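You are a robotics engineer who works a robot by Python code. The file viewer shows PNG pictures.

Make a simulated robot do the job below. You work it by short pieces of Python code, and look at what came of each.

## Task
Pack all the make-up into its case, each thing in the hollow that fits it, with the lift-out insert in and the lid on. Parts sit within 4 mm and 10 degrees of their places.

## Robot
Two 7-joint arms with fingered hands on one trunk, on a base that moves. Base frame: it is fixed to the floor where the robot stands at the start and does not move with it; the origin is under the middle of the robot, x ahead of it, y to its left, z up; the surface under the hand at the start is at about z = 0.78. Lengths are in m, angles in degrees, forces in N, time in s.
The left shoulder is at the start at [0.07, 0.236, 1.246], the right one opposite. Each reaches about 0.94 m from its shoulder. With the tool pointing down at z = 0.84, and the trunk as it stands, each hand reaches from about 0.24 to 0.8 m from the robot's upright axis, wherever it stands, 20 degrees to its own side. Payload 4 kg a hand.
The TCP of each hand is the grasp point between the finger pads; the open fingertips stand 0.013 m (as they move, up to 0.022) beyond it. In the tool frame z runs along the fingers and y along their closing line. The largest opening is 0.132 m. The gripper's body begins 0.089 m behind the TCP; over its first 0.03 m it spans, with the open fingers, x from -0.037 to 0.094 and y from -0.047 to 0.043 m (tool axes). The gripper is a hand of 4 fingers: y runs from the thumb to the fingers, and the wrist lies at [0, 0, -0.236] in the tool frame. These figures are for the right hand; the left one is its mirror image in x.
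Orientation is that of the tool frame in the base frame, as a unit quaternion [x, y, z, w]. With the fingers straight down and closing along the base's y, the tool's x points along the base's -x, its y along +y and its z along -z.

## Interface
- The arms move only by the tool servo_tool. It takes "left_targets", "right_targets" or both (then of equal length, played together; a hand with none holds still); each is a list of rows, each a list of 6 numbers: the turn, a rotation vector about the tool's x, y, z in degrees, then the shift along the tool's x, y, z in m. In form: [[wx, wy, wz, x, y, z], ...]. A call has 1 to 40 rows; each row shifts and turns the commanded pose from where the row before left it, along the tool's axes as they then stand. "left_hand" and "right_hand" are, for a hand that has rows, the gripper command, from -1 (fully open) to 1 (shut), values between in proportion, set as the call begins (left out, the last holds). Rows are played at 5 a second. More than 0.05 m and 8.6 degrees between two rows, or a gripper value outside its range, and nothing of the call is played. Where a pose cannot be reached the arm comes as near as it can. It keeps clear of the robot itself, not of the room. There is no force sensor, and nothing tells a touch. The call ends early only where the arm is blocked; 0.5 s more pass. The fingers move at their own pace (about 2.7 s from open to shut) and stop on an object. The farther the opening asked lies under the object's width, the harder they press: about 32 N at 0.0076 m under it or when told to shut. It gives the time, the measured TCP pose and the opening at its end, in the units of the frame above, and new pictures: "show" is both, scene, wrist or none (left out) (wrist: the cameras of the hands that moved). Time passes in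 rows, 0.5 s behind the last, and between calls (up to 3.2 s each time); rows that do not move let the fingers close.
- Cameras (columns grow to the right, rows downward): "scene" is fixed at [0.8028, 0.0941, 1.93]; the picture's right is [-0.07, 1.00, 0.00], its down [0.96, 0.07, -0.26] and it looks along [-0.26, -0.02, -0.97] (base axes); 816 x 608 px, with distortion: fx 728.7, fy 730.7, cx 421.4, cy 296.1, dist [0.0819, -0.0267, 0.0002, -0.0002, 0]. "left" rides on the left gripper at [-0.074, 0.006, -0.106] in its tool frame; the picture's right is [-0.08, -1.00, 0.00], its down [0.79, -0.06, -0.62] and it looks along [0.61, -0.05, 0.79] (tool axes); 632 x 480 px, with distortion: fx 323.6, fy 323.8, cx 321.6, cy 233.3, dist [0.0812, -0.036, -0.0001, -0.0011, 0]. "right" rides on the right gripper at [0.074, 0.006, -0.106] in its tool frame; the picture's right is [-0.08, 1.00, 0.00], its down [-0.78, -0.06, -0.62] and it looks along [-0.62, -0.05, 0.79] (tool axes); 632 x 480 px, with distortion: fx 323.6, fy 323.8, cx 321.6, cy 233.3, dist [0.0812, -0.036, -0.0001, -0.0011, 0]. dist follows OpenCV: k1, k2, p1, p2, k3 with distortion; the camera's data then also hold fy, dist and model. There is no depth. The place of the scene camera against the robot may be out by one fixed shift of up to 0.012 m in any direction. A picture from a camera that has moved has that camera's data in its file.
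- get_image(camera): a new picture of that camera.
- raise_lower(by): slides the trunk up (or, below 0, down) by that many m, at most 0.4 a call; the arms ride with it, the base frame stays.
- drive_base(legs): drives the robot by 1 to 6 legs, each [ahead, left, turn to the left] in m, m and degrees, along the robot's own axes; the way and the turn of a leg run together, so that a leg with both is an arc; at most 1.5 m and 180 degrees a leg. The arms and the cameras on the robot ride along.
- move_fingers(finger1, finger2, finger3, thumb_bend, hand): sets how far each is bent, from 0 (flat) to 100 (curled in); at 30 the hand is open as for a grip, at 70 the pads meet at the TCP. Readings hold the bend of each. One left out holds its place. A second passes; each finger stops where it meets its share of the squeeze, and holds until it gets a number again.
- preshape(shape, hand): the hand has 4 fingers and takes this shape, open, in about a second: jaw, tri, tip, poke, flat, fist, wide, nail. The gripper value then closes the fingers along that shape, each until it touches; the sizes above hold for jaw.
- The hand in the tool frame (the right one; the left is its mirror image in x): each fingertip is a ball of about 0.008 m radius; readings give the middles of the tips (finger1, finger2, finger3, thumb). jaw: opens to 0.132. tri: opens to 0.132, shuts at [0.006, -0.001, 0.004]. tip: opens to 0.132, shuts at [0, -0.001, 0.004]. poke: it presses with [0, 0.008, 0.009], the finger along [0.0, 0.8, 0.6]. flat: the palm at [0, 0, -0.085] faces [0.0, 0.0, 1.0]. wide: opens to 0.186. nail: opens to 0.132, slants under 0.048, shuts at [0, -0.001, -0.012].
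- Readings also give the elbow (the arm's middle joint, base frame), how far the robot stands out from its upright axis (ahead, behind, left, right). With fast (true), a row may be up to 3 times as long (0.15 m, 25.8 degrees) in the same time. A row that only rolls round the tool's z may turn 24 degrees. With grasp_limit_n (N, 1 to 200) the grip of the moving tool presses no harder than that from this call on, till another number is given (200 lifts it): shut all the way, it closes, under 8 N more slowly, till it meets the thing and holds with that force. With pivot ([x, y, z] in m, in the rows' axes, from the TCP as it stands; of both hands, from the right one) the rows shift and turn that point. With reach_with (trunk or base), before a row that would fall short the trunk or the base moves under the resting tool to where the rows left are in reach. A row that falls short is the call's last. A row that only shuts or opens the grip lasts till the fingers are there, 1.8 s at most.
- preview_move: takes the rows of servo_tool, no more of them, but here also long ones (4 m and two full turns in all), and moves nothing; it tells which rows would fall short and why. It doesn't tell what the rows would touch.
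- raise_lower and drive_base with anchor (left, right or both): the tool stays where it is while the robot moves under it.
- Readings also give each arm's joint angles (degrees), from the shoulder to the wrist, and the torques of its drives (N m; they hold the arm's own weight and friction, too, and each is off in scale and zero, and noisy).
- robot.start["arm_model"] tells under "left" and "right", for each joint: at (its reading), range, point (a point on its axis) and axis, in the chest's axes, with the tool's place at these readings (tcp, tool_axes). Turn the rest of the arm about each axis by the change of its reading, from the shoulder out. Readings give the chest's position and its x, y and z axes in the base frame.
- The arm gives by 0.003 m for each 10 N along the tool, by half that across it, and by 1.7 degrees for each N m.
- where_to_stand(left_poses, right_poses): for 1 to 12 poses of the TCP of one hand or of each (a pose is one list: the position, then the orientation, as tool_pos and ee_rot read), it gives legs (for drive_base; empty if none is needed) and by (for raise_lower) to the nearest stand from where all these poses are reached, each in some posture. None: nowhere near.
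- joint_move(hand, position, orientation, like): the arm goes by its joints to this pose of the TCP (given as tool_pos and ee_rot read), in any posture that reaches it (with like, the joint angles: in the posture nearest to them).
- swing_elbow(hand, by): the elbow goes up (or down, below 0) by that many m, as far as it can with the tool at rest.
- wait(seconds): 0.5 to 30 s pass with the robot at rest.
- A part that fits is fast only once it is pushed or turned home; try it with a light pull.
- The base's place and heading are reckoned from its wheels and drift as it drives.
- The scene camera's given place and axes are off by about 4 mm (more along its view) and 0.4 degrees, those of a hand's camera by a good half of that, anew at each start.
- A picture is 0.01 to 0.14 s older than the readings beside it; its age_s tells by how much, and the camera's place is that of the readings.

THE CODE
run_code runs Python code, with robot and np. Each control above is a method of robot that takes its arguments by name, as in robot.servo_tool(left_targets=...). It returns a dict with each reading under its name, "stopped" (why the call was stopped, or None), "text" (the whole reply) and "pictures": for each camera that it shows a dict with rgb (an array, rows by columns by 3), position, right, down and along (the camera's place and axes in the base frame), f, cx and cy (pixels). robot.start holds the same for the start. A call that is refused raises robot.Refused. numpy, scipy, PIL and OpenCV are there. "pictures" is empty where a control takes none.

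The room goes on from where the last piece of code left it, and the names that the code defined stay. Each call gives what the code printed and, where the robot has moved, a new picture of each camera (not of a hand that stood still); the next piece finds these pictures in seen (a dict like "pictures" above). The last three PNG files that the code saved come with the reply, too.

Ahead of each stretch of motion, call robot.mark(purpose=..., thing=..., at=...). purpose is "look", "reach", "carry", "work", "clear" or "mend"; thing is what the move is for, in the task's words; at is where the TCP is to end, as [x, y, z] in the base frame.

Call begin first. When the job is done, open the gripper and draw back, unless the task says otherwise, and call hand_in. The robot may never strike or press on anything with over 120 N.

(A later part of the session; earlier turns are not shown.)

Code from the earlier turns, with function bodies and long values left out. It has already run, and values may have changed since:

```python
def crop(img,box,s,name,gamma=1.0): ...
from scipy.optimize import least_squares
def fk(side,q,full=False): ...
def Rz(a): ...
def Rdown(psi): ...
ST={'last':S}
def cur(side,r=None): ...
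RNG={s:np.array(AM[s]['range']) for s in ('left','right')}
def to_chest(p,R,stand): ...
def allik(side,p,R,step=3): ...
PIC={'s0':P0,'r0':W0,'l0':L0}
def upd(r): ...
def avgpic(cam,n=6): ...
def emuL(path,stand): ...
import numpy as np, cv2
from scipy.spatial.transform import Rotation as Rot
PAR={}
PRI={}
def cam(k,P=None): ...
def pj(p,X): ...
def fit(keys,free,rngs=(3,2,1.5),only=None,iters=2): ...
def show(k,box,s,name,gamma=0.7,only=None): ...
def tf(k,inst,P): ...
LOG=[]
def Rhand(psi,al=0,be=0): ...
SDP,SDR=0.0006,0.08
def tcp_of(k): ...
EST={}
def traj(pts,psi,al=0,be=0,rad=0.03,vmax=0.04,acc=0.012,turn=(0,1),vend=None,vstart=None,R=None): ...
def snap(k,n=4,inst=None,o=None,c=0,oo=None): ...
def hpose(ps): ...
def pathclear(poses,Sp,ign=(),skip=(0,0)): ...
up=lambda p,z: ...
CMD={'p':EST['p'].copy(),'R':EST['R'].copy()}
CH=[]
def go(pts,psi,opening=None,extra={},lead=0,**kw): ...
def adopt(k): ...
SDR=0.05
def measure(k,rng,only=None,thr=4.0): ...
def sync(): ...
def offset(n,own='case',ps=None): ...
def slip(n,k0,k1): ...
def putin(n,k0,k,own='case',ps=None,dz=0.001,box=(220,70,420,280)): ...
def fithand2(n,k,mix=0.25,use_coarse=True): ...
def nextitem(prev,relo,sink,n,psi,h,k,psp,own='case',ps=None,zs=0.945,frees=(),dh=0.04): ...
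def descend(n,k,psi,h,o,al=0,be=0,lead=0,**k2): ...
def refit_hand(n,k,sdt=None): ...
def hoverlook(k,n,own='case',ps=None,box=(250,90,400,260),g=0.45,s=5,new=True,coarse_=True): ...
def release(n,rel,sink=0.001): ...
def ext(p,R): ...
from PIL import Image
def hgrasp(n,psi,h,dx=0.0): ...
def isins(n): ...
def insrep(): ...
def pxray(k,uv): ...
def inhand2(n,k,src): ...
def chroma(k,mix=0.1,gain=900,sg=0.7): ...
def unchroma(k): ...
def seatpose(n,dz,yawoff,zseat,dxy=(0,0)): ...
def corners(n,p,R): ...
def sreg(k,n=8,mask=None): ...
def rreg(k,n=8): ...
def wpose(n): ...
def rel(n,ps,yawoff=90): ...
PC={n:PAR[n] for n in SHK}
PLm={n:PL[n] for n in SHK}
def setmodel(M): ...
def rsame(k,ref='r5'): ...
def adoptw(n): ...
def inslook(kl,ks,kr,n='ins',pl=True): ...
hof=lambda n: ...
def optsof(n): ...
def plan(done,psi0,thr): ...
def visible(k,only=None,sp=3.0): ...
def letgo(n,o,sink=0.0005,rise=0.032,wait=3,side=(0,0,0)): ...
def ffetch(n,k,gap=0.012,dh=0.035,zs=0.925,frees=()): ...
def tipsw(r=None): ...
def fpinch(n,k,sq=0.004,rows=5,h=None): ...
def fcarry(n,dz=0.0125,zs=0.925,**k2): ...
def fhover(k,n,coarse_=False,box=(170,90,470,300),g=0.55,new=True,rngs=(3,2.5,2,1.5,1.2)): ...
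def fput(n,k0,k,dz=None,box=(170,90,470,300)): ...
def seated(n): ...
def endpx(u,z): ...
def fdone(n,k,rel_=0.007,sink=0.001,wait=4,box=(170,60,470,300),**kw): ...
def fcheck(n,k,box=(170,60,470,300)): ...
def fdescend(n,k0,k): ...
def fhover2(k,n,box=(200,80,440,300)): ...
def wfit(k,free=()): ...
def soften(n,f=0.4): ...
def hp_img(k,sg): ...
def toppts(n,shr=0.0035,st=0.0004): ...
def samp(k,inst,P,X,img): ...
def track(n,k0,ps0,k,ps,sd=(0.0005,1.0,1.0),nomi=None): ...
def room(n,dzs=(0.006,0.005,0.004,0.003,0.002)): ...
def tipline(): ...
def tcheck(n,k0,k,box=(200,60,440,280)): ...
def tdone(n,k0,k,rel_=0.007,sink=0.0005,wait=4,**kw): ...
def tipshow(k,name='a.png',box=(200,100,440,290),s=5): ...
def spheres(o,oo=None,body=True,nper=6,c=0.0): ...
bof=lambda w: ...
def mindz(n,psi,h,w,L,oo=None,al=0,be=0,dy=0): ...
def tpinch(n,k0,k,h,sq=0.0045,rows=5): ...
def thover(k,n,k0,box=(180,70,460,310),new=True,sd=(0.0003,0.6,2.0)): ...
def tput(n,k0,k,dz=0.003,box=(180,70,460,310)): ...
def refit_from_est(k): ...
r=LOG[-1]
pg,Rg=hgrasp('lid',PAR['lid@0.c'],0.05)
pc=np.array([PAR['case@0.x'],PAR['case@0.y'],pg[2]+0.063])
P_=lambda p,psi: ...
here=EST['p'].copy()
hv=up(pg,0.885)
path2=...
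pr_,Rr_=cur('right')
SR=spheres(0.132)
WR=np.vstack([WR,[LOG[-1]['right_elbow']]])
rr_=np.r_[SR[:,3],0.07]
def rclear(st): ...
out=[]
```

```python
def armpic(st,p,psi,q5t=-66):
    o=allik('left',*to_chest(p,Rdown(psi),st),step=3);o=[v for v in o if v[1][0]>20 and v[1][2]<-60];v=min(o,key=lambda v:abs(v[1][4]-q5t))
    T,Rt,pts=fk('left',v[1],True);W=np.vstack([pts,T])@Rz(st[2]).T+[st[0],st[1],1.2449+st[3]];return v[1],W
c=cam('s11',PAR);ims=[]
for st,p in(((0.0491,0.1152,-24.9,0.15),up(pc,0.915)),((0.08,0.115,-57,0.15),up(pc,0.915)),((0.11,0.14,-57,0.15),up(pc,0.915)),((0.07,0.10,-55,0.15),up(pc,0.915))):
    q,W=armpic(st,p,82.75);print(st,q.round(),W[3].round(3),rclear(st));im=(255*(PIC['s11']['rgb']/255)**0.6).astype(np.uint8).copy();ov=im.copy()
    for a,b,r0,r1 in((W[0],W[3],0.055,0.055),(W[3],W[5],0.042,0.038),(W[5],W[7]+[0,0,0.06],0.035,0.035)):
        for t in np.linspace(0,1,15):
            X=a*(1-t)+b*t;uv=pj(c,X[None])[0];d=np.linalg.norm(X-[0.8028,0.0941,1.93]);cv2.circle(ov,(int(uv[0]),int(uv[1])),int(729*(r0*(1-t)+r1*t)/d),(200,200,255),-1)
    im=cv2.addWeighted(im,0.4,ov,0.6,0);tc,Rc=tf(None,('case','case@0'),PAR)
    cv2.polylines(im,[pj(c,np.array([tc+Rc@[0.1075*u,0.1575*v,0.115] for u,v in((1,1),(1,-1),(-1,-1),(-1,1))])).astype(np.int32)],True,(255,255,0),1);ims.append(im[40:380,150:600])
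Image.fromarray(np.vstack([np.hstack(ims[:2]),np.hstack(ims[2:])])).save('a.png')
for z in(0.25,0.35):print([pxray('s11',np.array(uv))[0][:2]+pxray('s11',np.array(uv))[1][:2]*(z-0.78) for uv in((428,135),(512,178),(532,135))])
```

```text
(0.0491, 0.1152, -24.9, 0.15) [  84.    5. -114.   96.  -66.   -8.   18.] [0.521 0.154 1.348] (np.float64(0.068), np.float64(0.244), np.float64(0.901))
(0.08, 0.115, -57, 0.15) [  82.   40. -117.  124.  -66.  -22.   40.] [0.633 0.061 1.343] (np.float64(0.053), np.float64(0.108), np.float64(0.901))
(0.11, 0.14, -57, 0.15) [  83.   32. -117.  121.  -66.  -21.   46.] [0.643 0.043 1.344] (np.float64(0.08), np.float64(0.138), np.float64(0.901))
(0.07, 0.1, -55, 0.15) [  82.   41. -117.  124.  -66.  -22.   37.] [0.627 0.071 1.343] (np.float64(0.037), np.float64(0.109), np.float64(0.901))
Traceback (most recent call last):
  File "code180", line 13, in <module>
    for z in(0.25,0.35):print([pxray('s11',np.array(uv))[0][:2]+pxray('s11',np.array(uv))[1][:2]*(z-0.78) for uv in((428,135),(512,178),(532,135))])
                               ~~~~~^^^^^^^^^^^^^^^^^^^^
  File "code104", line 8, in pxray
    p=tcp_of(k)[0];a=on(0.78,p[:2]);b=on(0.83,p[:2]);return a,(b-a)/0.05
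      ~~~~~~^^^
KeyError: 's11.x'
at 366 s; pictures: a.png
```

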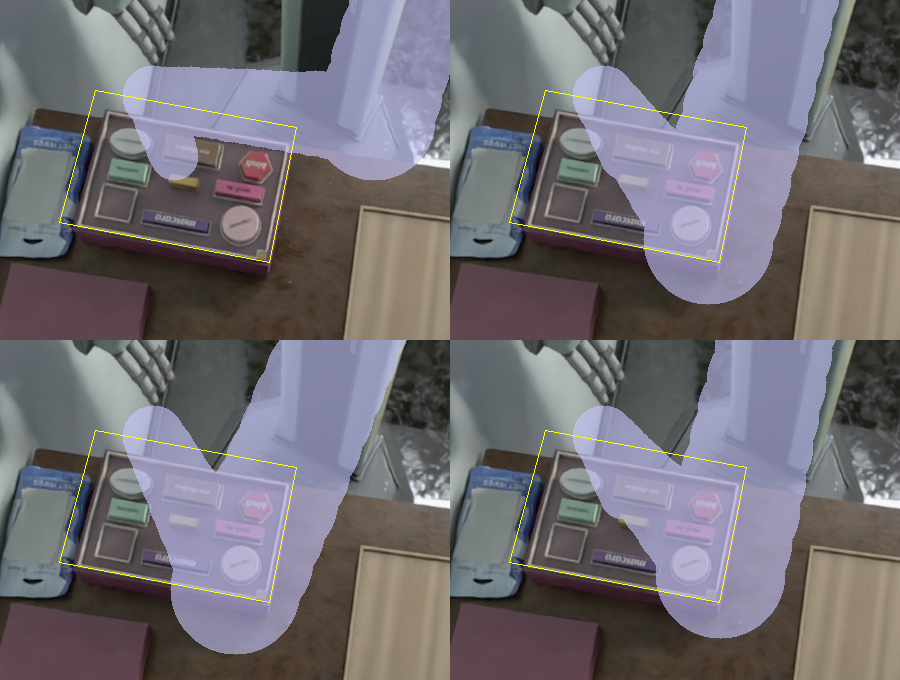

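```python
def sweep(st):
    return min(rclear((0.0491+(st[0]-0.0491)*t,0.1152+(st[1]-0.1152)*t,-24.9+(st[2]+24.9)*t,0.15))[0] for t in np.linspace(0,1,12))
path3=[(here,173),(up(here,0.93),173),(up(pg,0.90),174.7),(pg,174.7),(up(pg,0.955),174.7),((up(pg,0.955)+up(pc,0.955))/2,140),(up(pc,0.955),82.75),(pc,82.75),(up(pc,1.0),82.75)]
for st in((0.095,0.128,-57,0.15),(0.105,0.125,-56,0.15),(0.11,0.13,-57,0.15),(0.10,0.13,-60,0.15),(0.115,0.125,-54,0.15)):
    m=[]
    for p,psi in(path3[3],path3[4],path3[6],path3[7]):
        o=allik('left',*to_chest(p,Rdown(psi),st),step=3);o=[v for v in o if v[1][0]>20 and v[1][2]<-60];m.append(round(max([v[0] for v in o])) if o else -99)
    st2=(st[0]-0.012,st[1]+0.012,st[2],st[3])
    print(st,m,sweep(st),emuL(path3,st),'| 17 mm short:',emuL(path3,st2))
c=cam('s11',PAR)
for z in(0.25,0.35):print([least_squares(lambda v:pj(c,np.array([[v[0],v[1],z]]))[0]-uv,[0.1,0.1]).x.round(3) for uv in((428,135),(512,178),(532,135))])
```

```text
(0.095, 0.128, -57, 0.15) [22, 21, 16, 23] 0.055 every row is in reach | 17 mm short: every row is in reach
(0.105, 0.125, -56, 0.15) [26, 21, 16, 23] 0.055 every row is in reach | 17 mm short: every row is in reach
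(0.11, 0.13, -57, 0.15) [27, 21, 16, 23] 0.057 every row is in reach | 17 mm short: every row is in reach
(0.1, 0.13, -60, 0.15) [27, 21, 15, 21] 0.056 every row is in reach | 17 mm short: every row is in reach
(0.115, 0.125, -54, 0.15) [25, 21, 17, 23] 0.055 every row is in reach | 17 mm short: every row is in reach
[array([-0.055,  0.042]), array([0.047, 0.257]), array([-0.071,  0.302])]
[array([-0.004,  0.044]), array([0.092, 0.246]), array([-0.019,  0.289])]
at 366 s; pictures: scene
```

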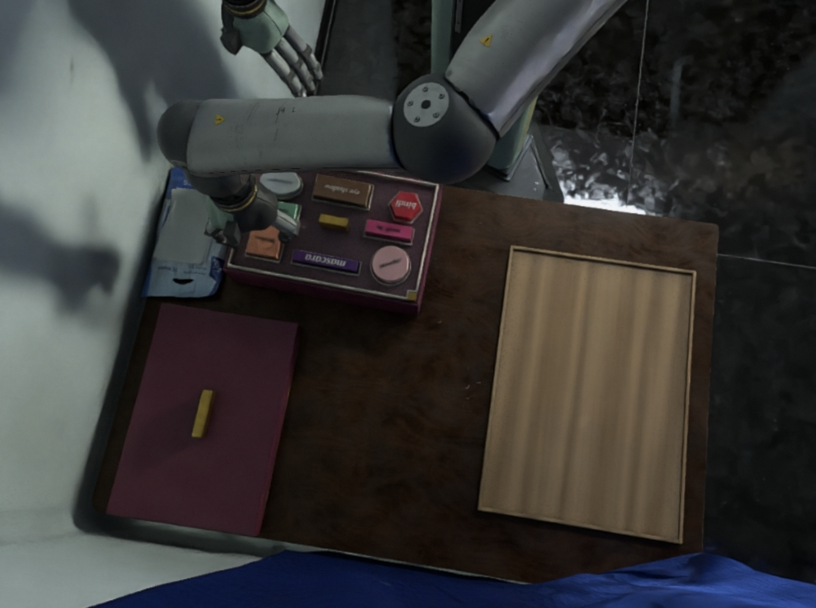

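```python
v=Rz(15.8)@Rz(24.9)@np.array([0.10-0.0491,0.127-0.1152,0])/0.987;print(v)
robot.mark(purpose='reach',thing='lid',at=pg.round(3).tolist())
r=upd(robot.drive_base(legs=[[float(v[0]),float(v[1]),-31.6]],anchor='left'));print({k:r[k] for k in('stopped','time','left_tool_pos','left_ee_rot','left_joint angles','left_elbow','right_tool_pos','robot x, y, heading','chest position')})
snap('l127');show('l127',(0,0,632,480),2,'a.png',0.6)
```

```text
[0.03130119 0.0426928  0.        ]
{'stopped': None, 'time': 370.7, 'left_tool_pos': [0.4485, -0.1815, 0.9018], 'left_ee_rot': [0.998, -0.063, -0.004, 0.003], 'left_joint angles': [75.4, 29.5, -104.1, 101.6, -70.9, -16.5, 120.4], 'left_elbow': [0.6261, 0.0197, 1.3054], 'right_tool_pos': [0.0503, -0.2039, 0.9142], 'robot x, y, heading': [0.1037, 0.1225, -56.6], 'chest position': [0.1054, 0.1238, 1.3942]}
at 371 s; pictures: scene, right, a.png
```

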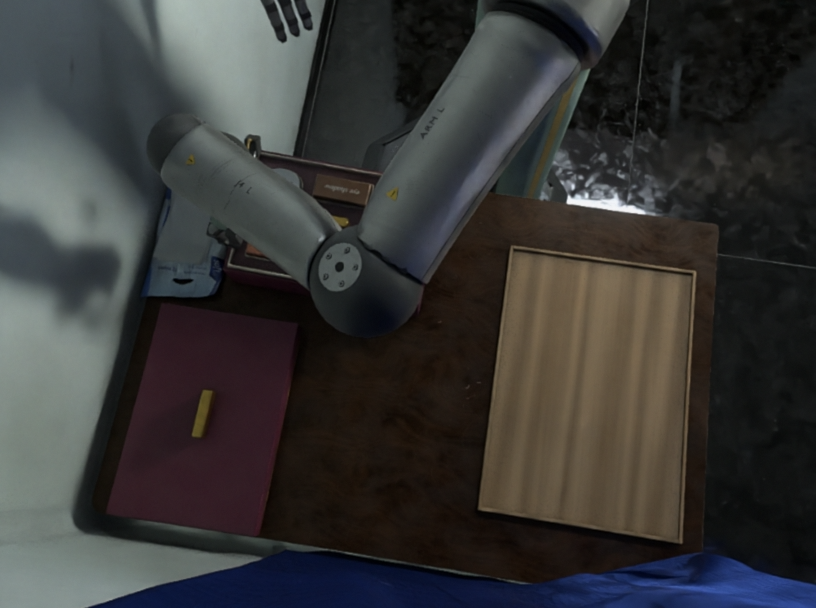

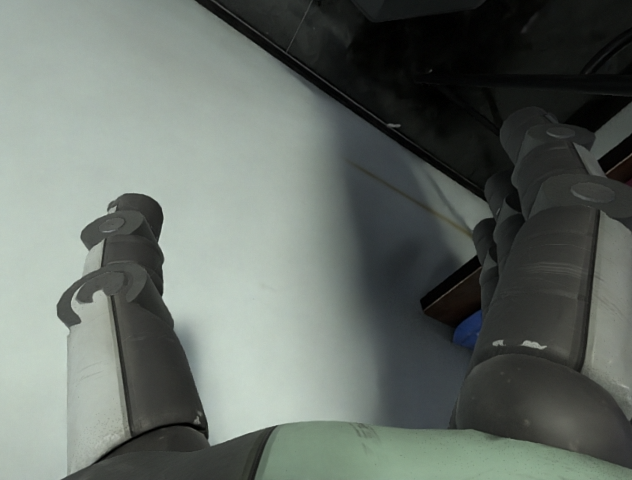

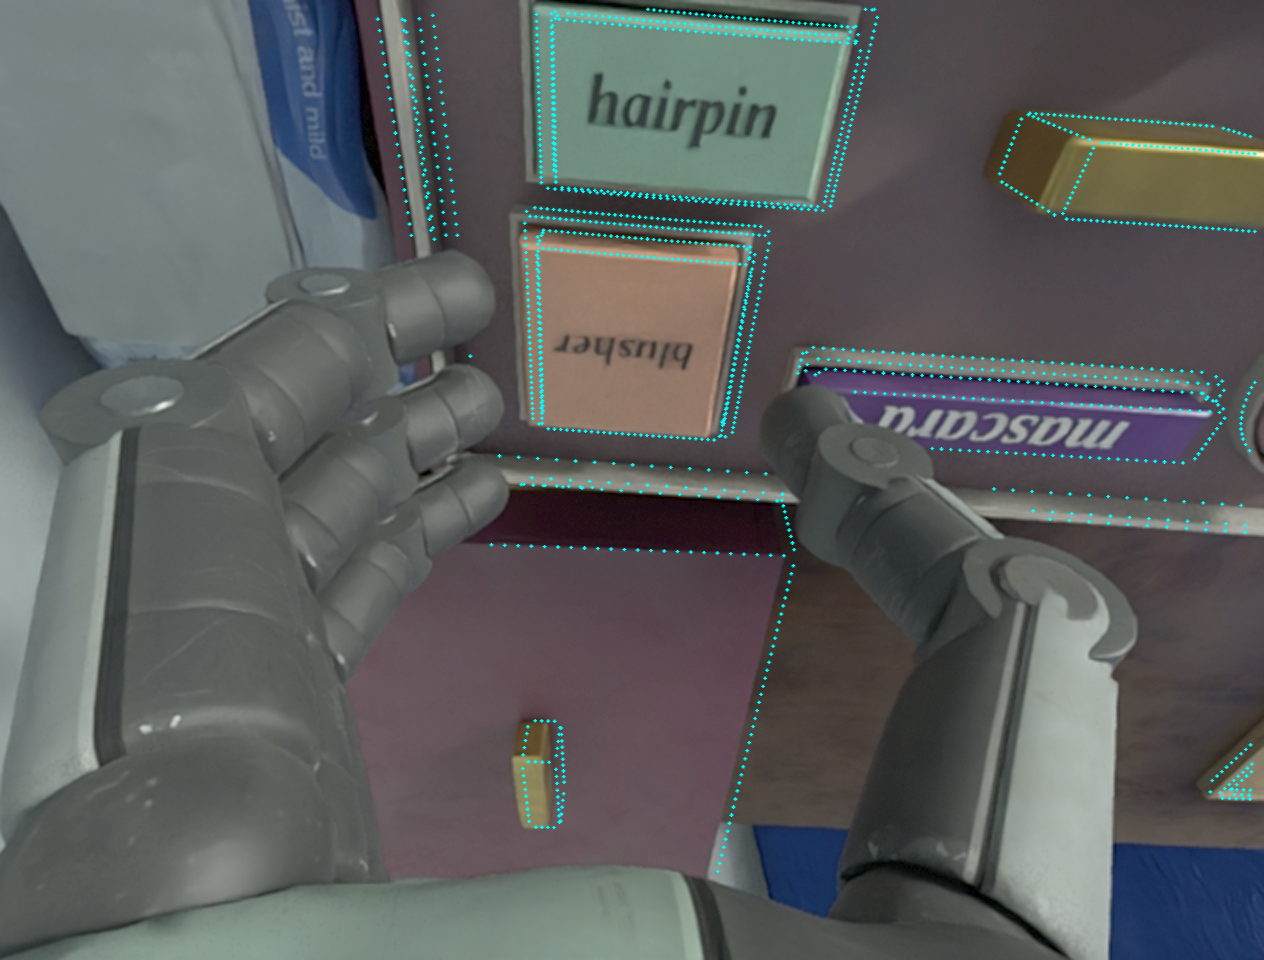

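```python
import inspect
import dis
k='l127'
for s_,sd in zip('xyzabc',[0.01,0.01,0.002,0.1,0.1,1.5]):PRI[k+'.'+s_]=(0,sd)
PAR[k+'.y']=0.0035
chroma(k);setmodel(PC)
print(fit([k],lambda m:m.startswith(k+'.'),rngs=(6,5,4,3,2,1.5))[1:],hpose(k))
unchroma(k);setmodel(PLm)
print(fit([k],lambda m:m.startswith(k+'.'),rngs=(2,1.5,1.2))[1:],hpose(k))
show(k,(0,0,632,480),2,'a.png')
```

```text
(715, 0.54) [ 2.26  1.15  1.7   0.02 -0.19  0.6 ]
(839, 0.51) [ 2.31  0.3   2.79  0.11 -0.27  0.33]
at 371 s; pictures: a.png
```

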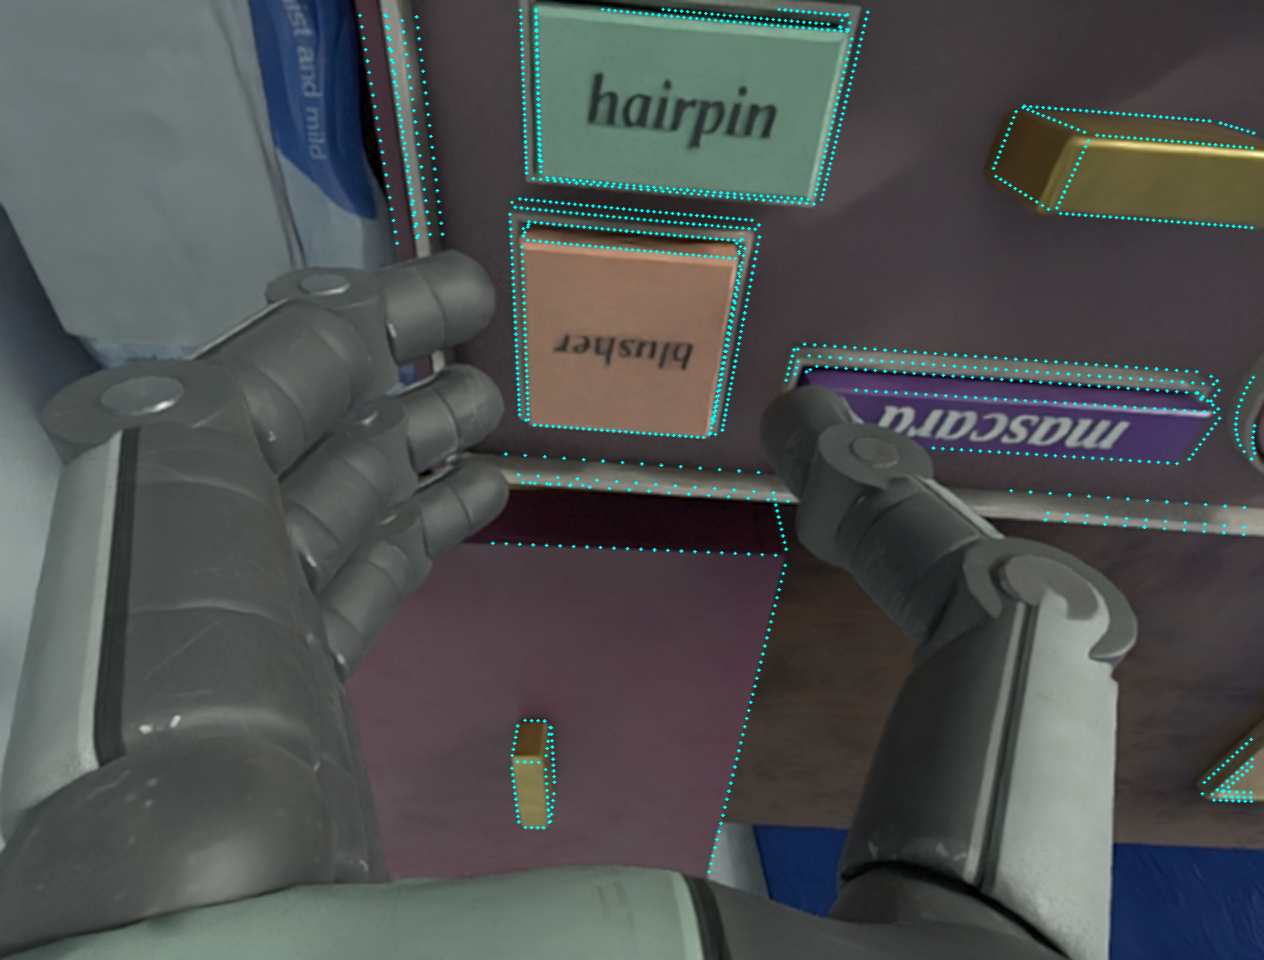

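```python
for s_,sd in zip('xyzabc',[0.01,0.01,0.0008,0.08,0.08,1.5]):PRI[k+'.'+s_]=(0,sd)
res=[]
for x0 in (0.0,0.002):
  for y0 in (0.001,0.0025,0.004):
    for s_,v in zip('xyzabc',[x0,y0,0,0,0,0]):PAR[k+'.'+s_]=v
    chroma(k);setmodel(PC)
    a=fit([k],lambda m:m.startswith(k+'.'),rngs=(4,3,2,1.5))[1:];ha=hpose(k)
    unchroma(k);setmodel(PLm)
    b=fit([k],lambda m:m.startswith(k+'.'),rngs=(2,1.5,1.2))[1:]
    print(x0,y0,a,ha,b,hpose(k))
crop(PIC[k]['rgb'],(150,0,632,300),3,'b.png',0.7)
```

```text
0.0 0.001 (659, 0.44) [ 1.17  0.72  1.37 -0.02 -0.02  0.37] (685, 0.43) [ 1.02  0.93  0.93 -0.06 -0.03  0.35]
0.0 0.0025 (408, 0.61) [ 1.27  2.32 -0.51  0.06 -0.06  0.24] (517, 0.5) [ 1.94  3.09 -1.23  0.02 -0.02  0.71]
0.0 0.004 (342, 0.44) [ 1.73  4.7   0.33  0.03 -0.03  0.54] (425, 0.37) [ 1.84  5.31 -0.08 -0.    0.    0.76]
0.002 0.001 (920, 0.45) [ 3.44  0.92  1.56 -0.04 -0.08  0.37] (945, 0.5) [ 3.37  0.86  0.99  0.02 -0.1   0.31]
0.002 0.0025 (824, 0.67) [ 3.07  1.13  2.02  0.01 -0.1   0.48] (824, 0.52) [ 3.35  1.04  2.27 -0.03 -0.04  0.39]
0.002 0.004 (369, 0.36) [ 1.68  4.99 -0.89  0.01 -0.08  0.45] (421, 0.33) [ 1.5   5.3  -0.68  0.05 -0.1   0.6 ]
at 371 s; pictures: b.png
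```

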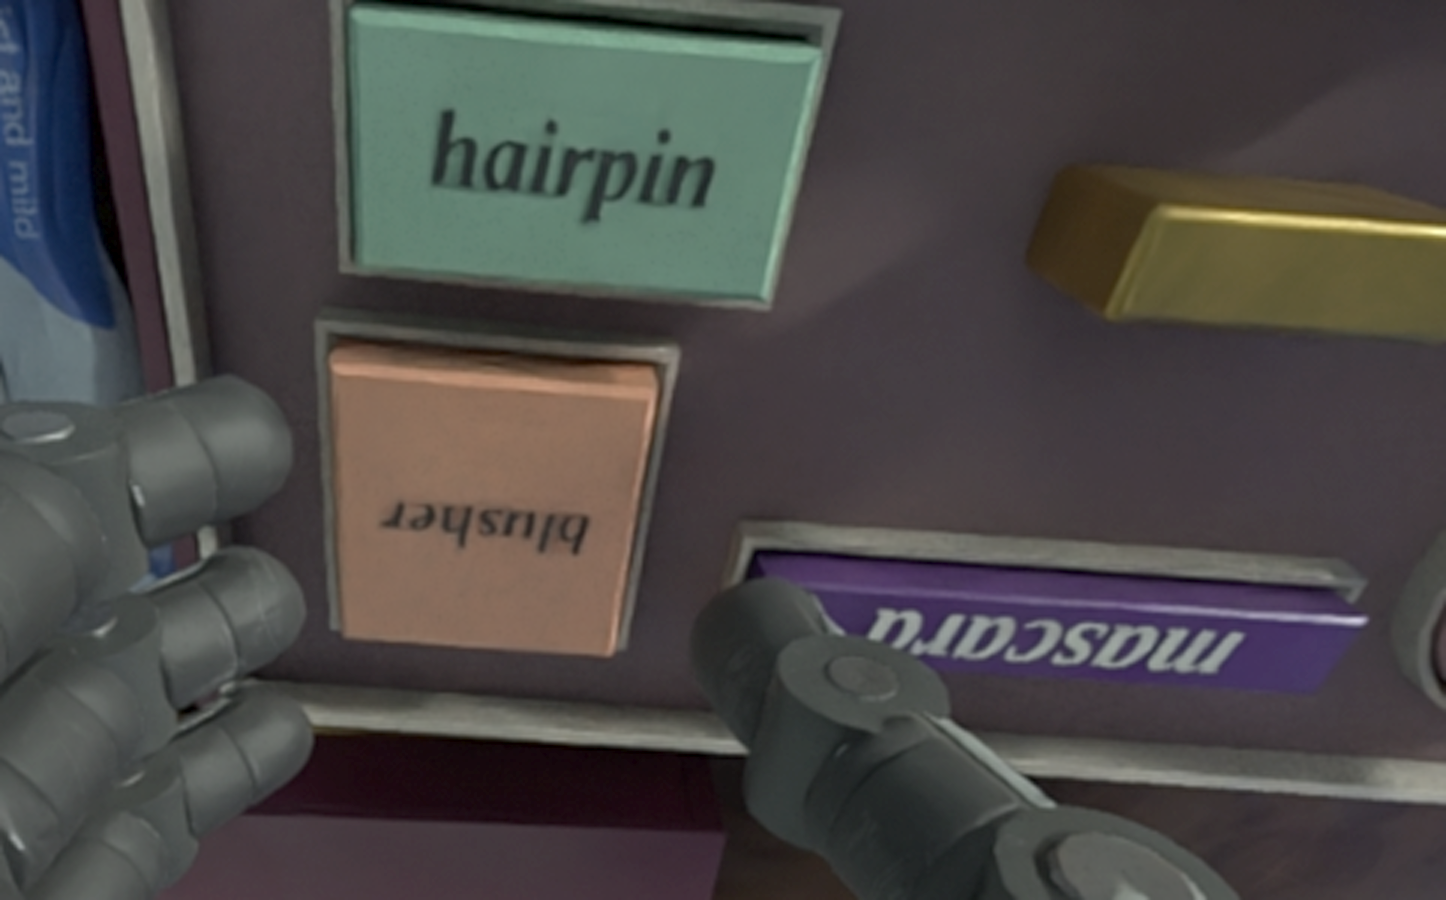

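```python
best=[]
setmodel(PLm)
for x0 in np.arange(0.001,0.0061,0.001):
  row=[]
  for y0 in np.arange(0.0,0.0051,0.0007):
    for s_,v in zip('xyzabc',[x0,y0,0.0003,0,0,0.35]):PAR[k+'.'+s_]=v
    B=measure(k,1.2);n=sum(len(b[2]) for b in B);row.append(n);best.append((n,x0,y0))
  print(round(x0*1e3,1),row)
n,x0,y0=max(best)
for s_,v in zip('xyzabc',[x0,y0,0.0003,0,0,0.35]):PAR[k+'.'+s_]=v
print(fit([k],lambda m:m.startswith(k+'.'),rngs=(2,1.5,1.2,1.2))[1:],hpose(k))
show(k,(150,0,632,450),3,'a.png')
```

```text
1.0 [572, 727, 540, 419, 362, 350, 288, 334]
2.0 [524, 647, 507, 381, 361, 359, 296, 351]
3.0 [613, 728, 655, 454, 439, 440, 380, 440]
4.0 [810, 959, 886, 651, 591, 547, 466, 479]
5.0 [634, 808, 768, 575, 498, 453, 412, 397]
6.0 [416, 652, 640, 467, 413, 351, 325, 295]
(983, 0.51) [ 3.79  1.11  0.08 -0.03 -0.04  0.28]
at 371 s; pictures: a.png
```

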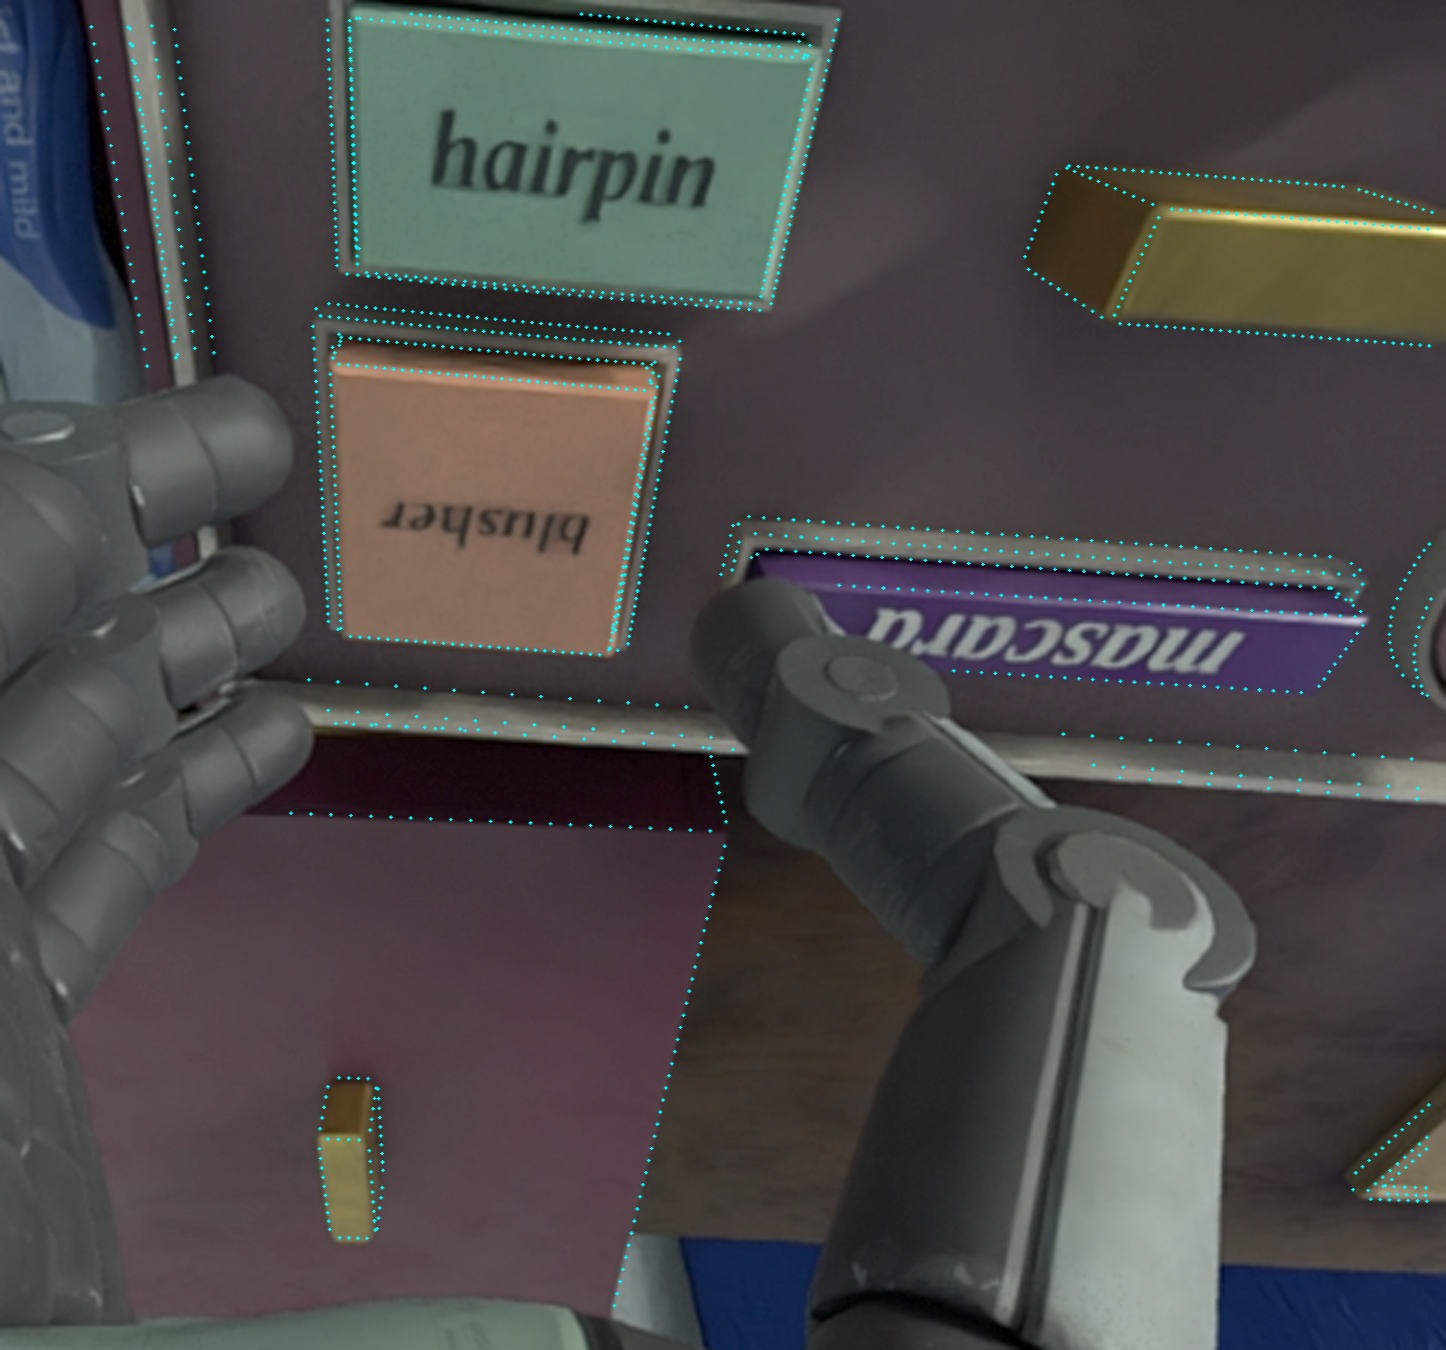

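```python
chroma(k);setmodel(PC)
print(fit([k],lambda m:m.startswith(k+'.'),rngs=(2,1.5,1.5))[1:],hpose(k))
unchroma(k);setmodel(PLm)
print(fit([k],lambda m:m.startswith(k+'.'),rngs=(1.5,1.2,1.2))[1:],hpose(k))
p,R=tcp_of(k);pr,Rr=PIC[k]['tcp']
print(p,pr,(p-pr)*1e3,Rot.from_matrix(R@Rr.T).as_rotvec(degrees=True))
print(SDP,SDR)
print(ST['last']['text'][:1800])
```

```text
(1051, 0.45) [ 4.19  1.31  0.89 -0.07  0.04  0.43]
(981, 0.47) [ 4.17  1.38  0.35 -0.04  0.04  0.43]
[ 0.45040621 -0.17795731  0.90295737] [ 0.44897513 -0.18193024  0.90245839] [1.43108412 3.97293097 0.49898447] [-0.28858499  0.05037722  0.31767525]
0.0006 0.05
time: 370.7
left_tool_pos: [0.4485, -0.1815, 0.9018]
left_ee_rot: [0.998, -0.063, -0.004, 0.003]
left_opening: 0.0529
left_shape: jaw
left_bend: [54.0, 54.0, 54.0, 54.0]
left_fingertips: [[-0.0225, 0.0357, 0.0048], [0.0003, 0.0351, 0.0056], [0.0228, 0.0345, 0.0049], [-0.0001, -0.0363, 0.0043]]
left_joint angles: [75.4, 29.5, -104.1, 101.6, -70.9, -16.5, 120.4]
left_joint torques: [18.95, -0.06, 9.48, 1.59, 0.1, -0.04, -0.06]
left_elbow: [0.6261, 0.0197, 1.3054]
right_tool_pos: [0.0503, -0.2039, 0.9142]
right_ee_rot: [0.485, 0.874, 0.002, 0.001]
right_opening: 0.1317
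right_shape: jaw
right_bend: [30.0, 30.0, 30.0, 30.0]
right_fingertips: [[0.0231, 0.0735, 0.005], [-0.0004, 0.0745, 0.0049], [-0.0225, 0.0739, 0.0046], [0.0, -0.0751, 0.004]]
right_joint angles: [-36.5, 1.9, -2.8, 140.2, 0.5, -103.6, -85.7]
right_joint torques: [-0.02, 0.63, 0.37, 5.39, -0.15, -0.33, -0.01]
right_elbow: [-0.1629, 0.0823, 1.1]
trunk travel left (down, up): [-0.875, 0.065]
robot x, y, heading: [0.1037, 0.1225, -56.6]
stands out: [0.529, 0.288, 0.453, 0.311]
chest position: [0.1054, 0.1238, 1.3942]
chest axes: [[0.549, -0.8358, -0.0019], [0.8358, 0.549, -0.0004], [0.0014, -0.0014, 1.0]]
at 371 s; pictures: none, as the robot has not moved
```

```python
for s_,sd in zip('xyzabc',[0.01,0.01,0.01,0.5,0.5,0.5]):PRI[k+'.'+s_]=(0,sd)
for it in range(2):
    chroma(k);setmodel(PC)
    print(fit([k],lambda m:m.startswith(k+'.'),rngs=(2,1.5,1.5))[1:],hpose(k))
    p,R=tcp_of(k);print((p-pr)*1e3,Rot.from_matrix(R@Rr.T).as_rotvec(degrees=True))
    unchroma(k);setmodel(PLm)
    print(fit([k],lambda m:m.startswith(k+'.'),rngs=(1.5,1.2,1.2))[1:],hpose(k))
    p,R=tcp_of(k);print((p-pr)*1e3,Rot.from_matrix(R@Rr.T).as_rotvec(degrees=True))
show(k,(150,0,632,450),3,'a.png')
```

```text
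(1054, 0.43) [ 4.08  1.55  0.98 -0.17  0.01  0.4 ]
[ 1.70548787  3.93062129 -0.06579991] [-0.24213071  0.17940428  0.31332017]
(1007, 0.48) [ 3.79  2.06  0.68 -0.31 -0.1   0.39]
[1.65768735 3.89986956 0.306151  ] [-0.14363958  0.31625977  0.37473596]
(1052, 0.44) [ 3.99  1.65  0.98 -0.2  -0.02  0.39]
[ 1.71206591  3.90657505 -0.0437723 ] [-0.21238876  0.21259302  0.32210912]
(994, 0.47) [ 3.84  2.14  0.59 -0.32 -0.08  0.41]
[1.64076294 3.90521175 0.4095223 ] [-0.16880406  0.33282932  0.37659725]
at 371 s; pictures: a.png
```

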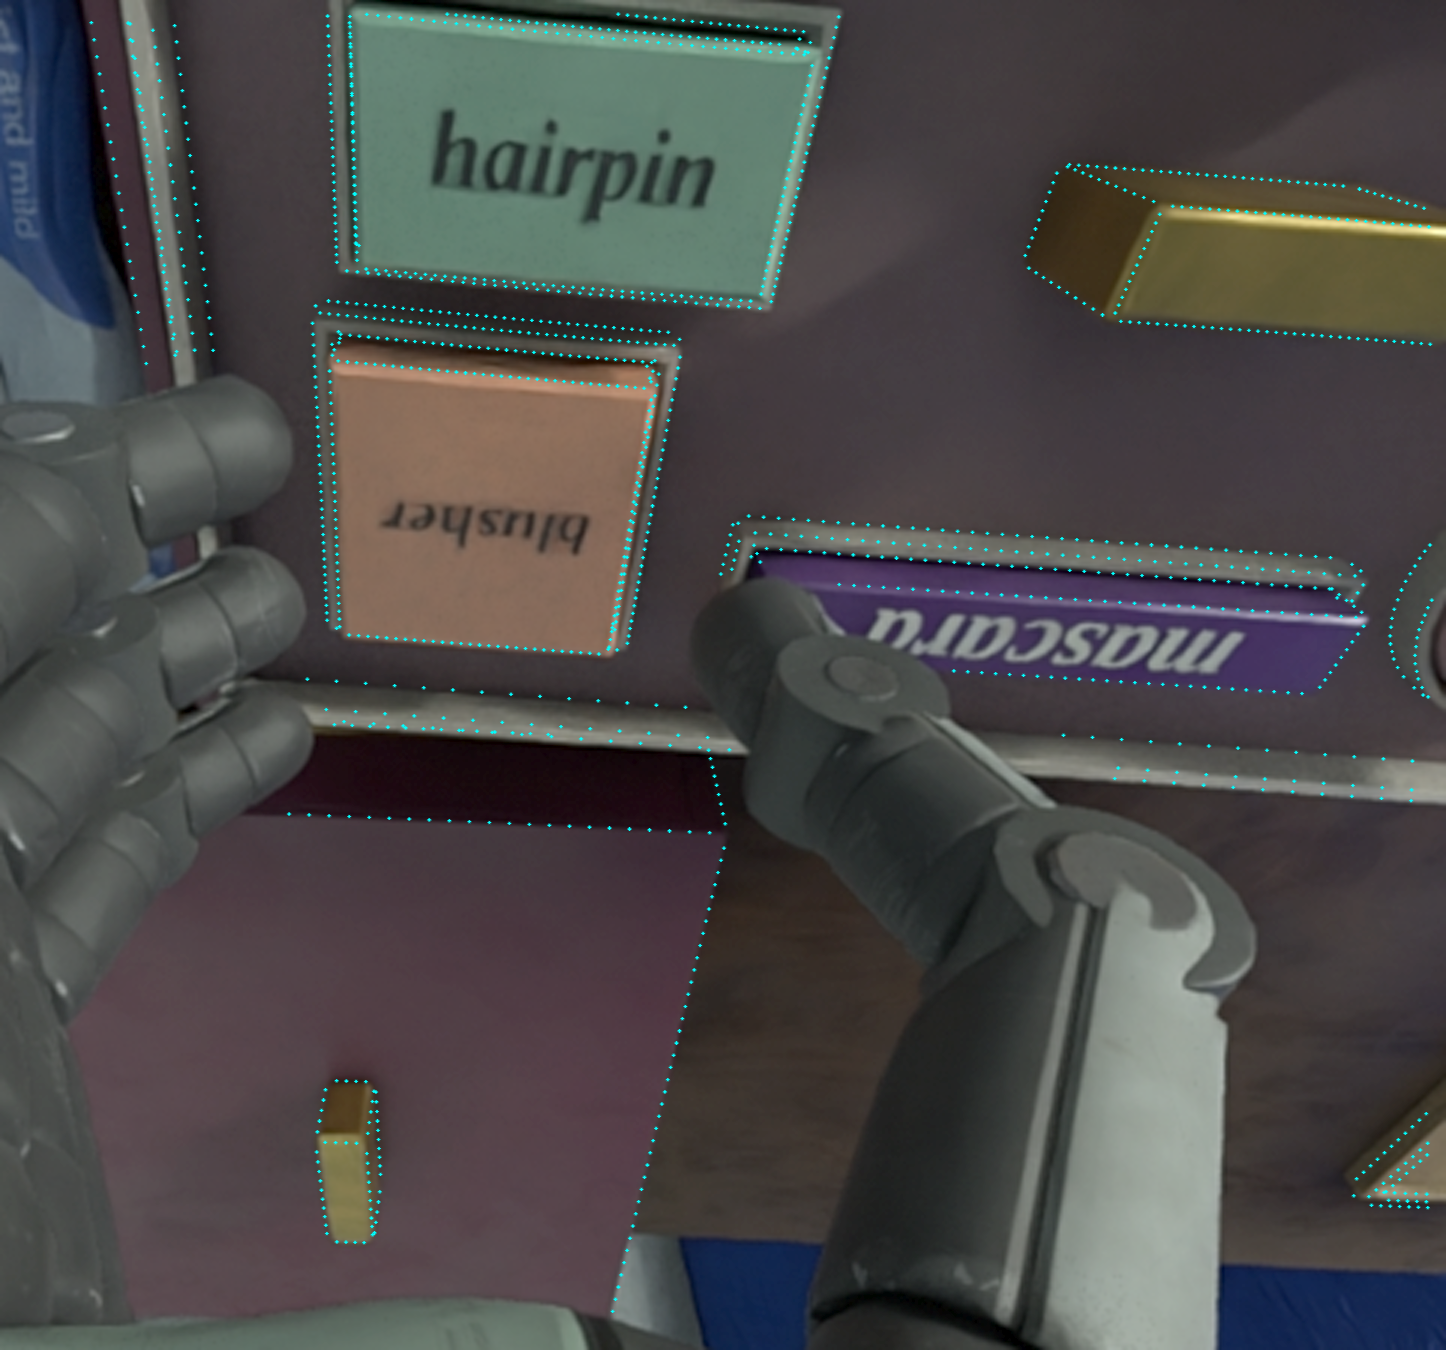

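```python
ODO=dict(c=pr.copy(),t=np.array([0.00165,0.0039,0.0002]),R=Rot.from_rotvec([0,0,0.32],degrees=True).as_matrix())
if '_avgpic0' not in globals():_avgpic0=avgpic;_cur0=cur
def odo(p):return ODO['c']+ODO['R']@(np.asarray(p,float)-ODO['c'])+ODO['t']
def avgpic(cam,n=6):
    p=_avgpic0(cam,n)
    if cam!='scene':
        p['position']=odo(p['position'])
        for a in('right','down','along'):p[a]=ODO['R']@np.asarray(p[a],float)
    return p
def cur(side,r=None):
    p,R=_cur0(side,r);return odo(p),ODO['R']@R
snap('l128',n=8);k='l128'
for s_,sd in zip('abc',[0.12,0.12,0.12]):PRI[k+'.'+s_]=(0,sd)
chroma(k);setmodel(PC);print(fit([k],lambda m:m.startswith(k+'.'),rngs=(2,1.5,1.5))[1:],hpose(k))
unchroma(k);setmodel(PLm);print(fit([k],lambda m:m.startswith(k+'.'),rngs=(1.5,1.2,1.2))[1:],hpose(k))
p,R=tcp_of(k);print(p,R.round(4),cur('left'))
sreg('s12');show('s12',(60,60,660,520),2,'b.png')
```

```text
(1075, 0.46) [ 0.24  0.1   0.4  -0.13  0.11  0.1 ]
(1038, 0.43) [-0.04 -0.22  0.52 -0.07 -0.02 -0.01]
[ 0.45063388 -0.1780178   0.90202063] [[ 0.9929 -0.1183 -0.0102]
 [-0.1184 -0.993  -0.0029]
 [-0.0098  0.004  -0.9999]] (array([ 0.4501476 , -0.17760266,  0.902     ]), array([[ 0.99271695, -0.1201817 , -0.00833126],
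       [-0.12022978, -0.99273068, -0.00553063],
       [-0.00760602,  0.00649201, -0.99995   ]]))
at 371 s; pictures: b.png
```

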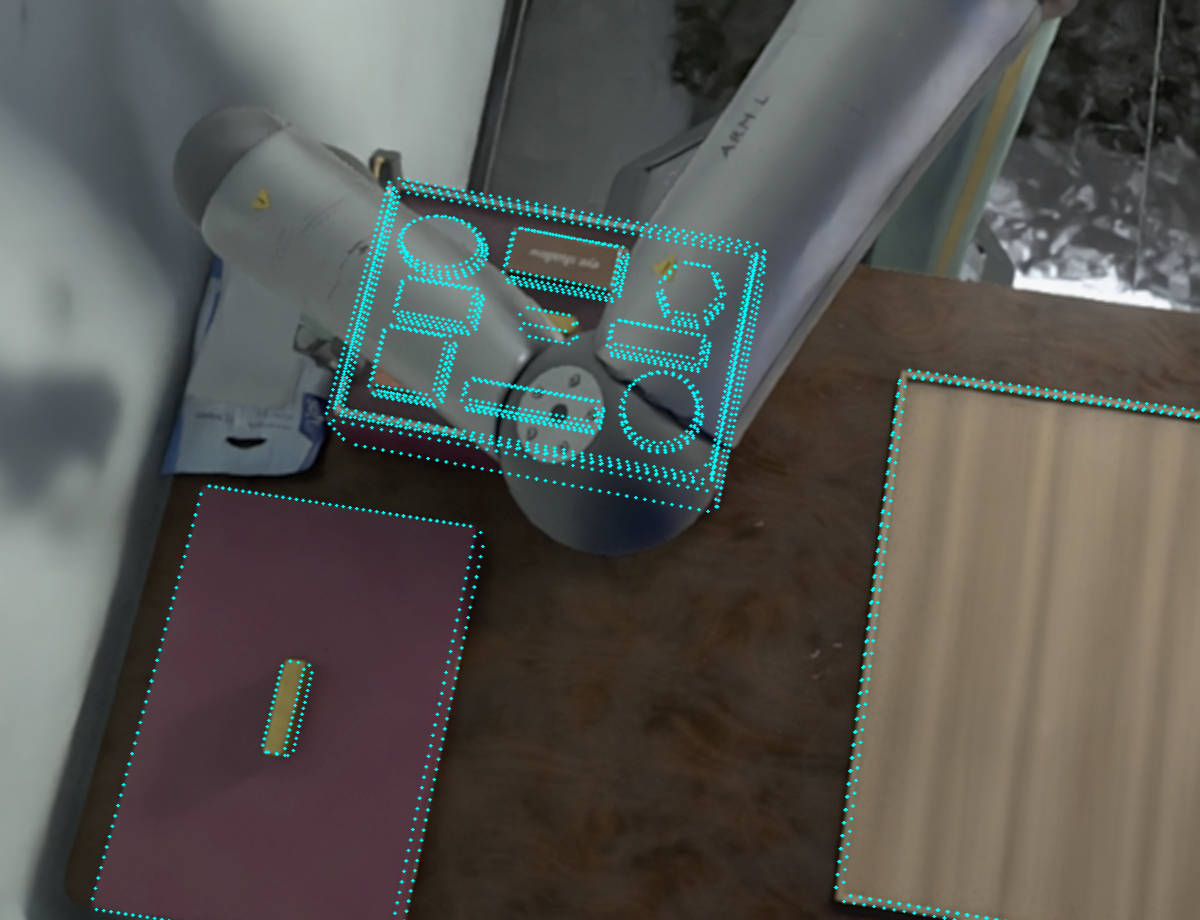

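```python
EST['p'],EST['R']=tcp_of('l128');CMD['p'],CMD['R']=EST['p'].copy(),EST['R'].copy();CH.clear();PIC['l128'].pop('cmd',None);adopt('l128')
psi=180+PAR['lid@0.c'];pg,Rg=hgrasp('lid',psi,0.050);ph=pg+[0,0,0.042]
pts=[np.array([0.60,-0.222,0.904]),ph]
poses,rows=traj(pts,psi,rad=0.06)
print(psi,pg,len(rows),robot.preview_move(left_targets=rows)['text'][:300])
print(pathclear(poses,spheres(0.053)))
robot.mark(purpose='reach',thing='lid',at=ph.round(3).tolist())
r=go(pts,psi,opening=0.030,rad=0.06)
snap('l129',n=6);k='l129';show(k,(0,0,632,480),2,'a.png')
```

```text
vision-est [ 1.4  3.1 -1.8] [-0.07  0.34 -0.24] | vision-cmd [0. 0. 0.] [0. 0. 0.] | corr [-0.  -0.2  0.5 -0.1 -0.  -0. ]
174.69298421895186 [ 0.71398952 -0.24593046  0.83865011] 11 every row is in reach
left fingertips at the last pose, as now bent (base frame): [[0.684, -0.285, 0.875], [0.707, -0.287, 0.875], [0.73, -0.29, 0.875], [0.714, -0.217, 0.876]]
('22 23 24 28 38 50 47 37 34 33 33', (np.float64(0.022256007034188088), 'masc/body:3'))
rows 11 err mm [-0.7 -1.2  0.8] deg [-0.11  0.   -0.1 ] open 0.0309 q [77, 23, -110, 42, -64, 9, 75] t 373.7
at 374 s; pictures: scene, left, a.png
```

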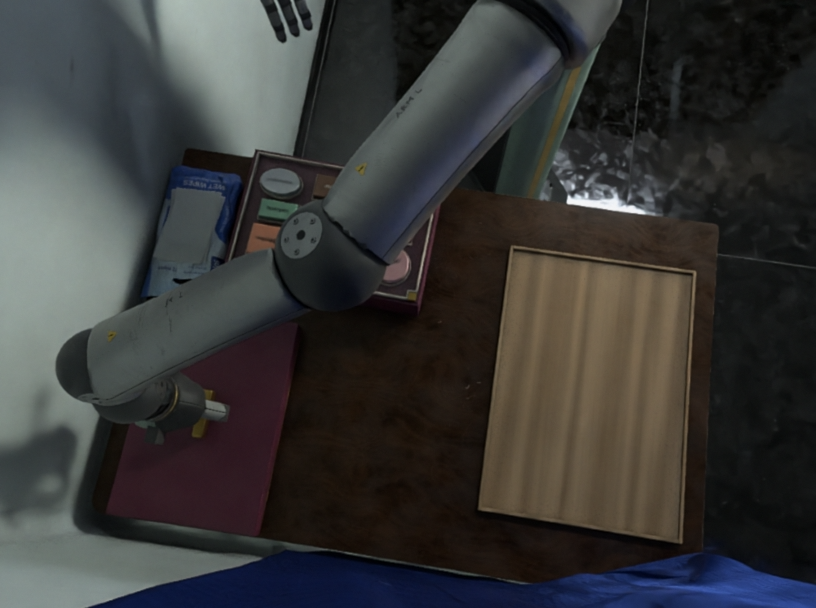

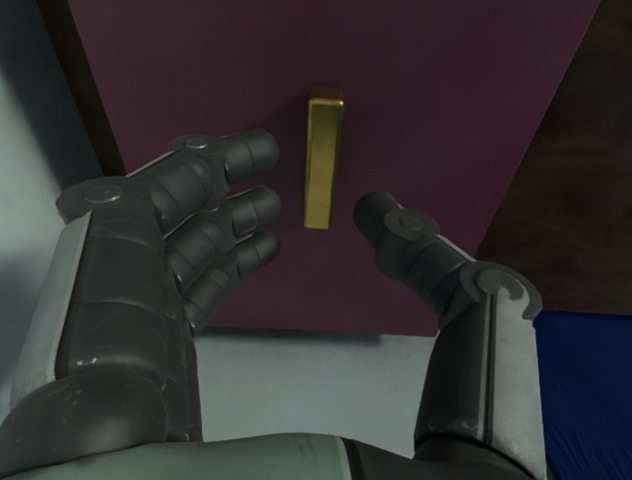

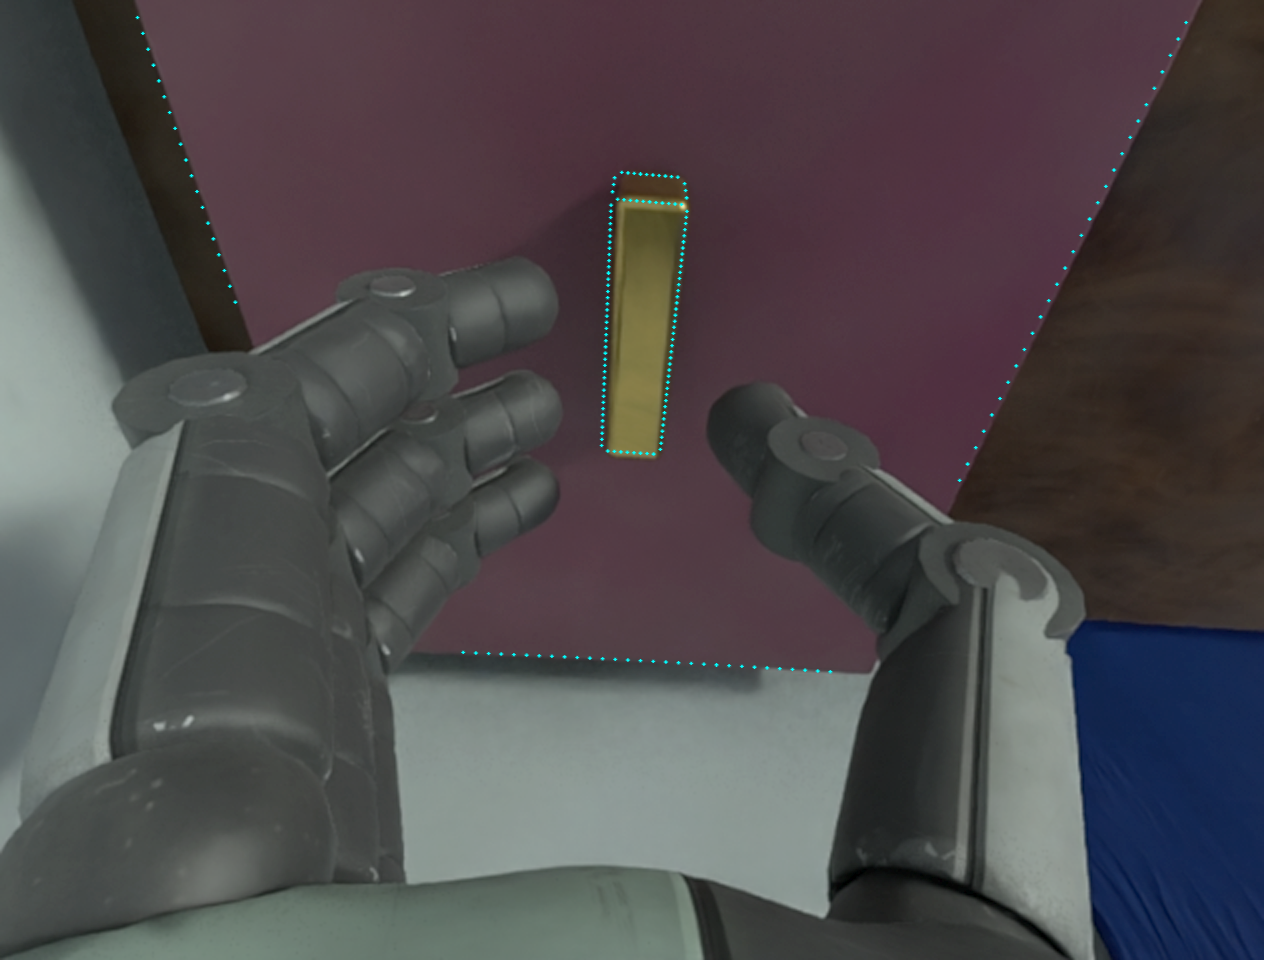

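```python
print({n:PRI[n] for n in PAR if n.startswith('lid') and n in PRI})
for s_,sd in zip('xyzabc',[0.001,0.001,0.001,0.12,0.12,0.12]):PRI[k+'.'+s_]=(0,sd)
chroma(k);print(fit([k],lambda m:m.startswith(k+'.'),rngs=(5,4,3,2),only=['lid@0'])[1:],hpose(k))
print(fit([k,'l128'],lambda m:m.startswith(k+'.') or m in('lid:ha','lid:hb','lid:hh'),rngs=(3,2,1.5,1.5),only=['lid@0'])[1:],hpose(k),{n:round(PAR[n]*1e3,2) for n in('lid:ha','lid:hb','lid:hh')})
unchroma(k)
print(fit([k,'l128'],lambda m:m.startswith(k+'.') or m in('lid:ha','lid:hb','lid:hh'),rngs=(1.5,1.5),only=['lid@0'])[1:],hpose(k),{n:round(PAR[n]*1e3,2) for n in('lid:ha','lid:hb','lid:hh')})
show(k,(250,60,400,260),6,'a.png');crop(PIC[k]['rgb'],(250,60,400,260),6,'b.png',0.6);show(k,(0,0,632,480),2,'c.png')
```

```text
{}
(184, 0.32) [-0.44 -0.02  1.28 -0.06  0.12  0.01]
(308, 0.29) [-0.3  -0.91  0.64 -0.01  0.11  0.06] {'lid:ha': np.float64(34.43), 'lid:hb': np.float64(7.94), 'lid:hh': np.float64(59.86)}
(311, 0.22) [-0.78 -0.53  0.24  0.01  0.07 -0.07] {'lid:ha': np.float64(34.22), 'lid:hb': np.float64(7.58), 'lid:hh': np.float64(59.97)}
at 374 s; pictures: a.png, b.png, c.png
```

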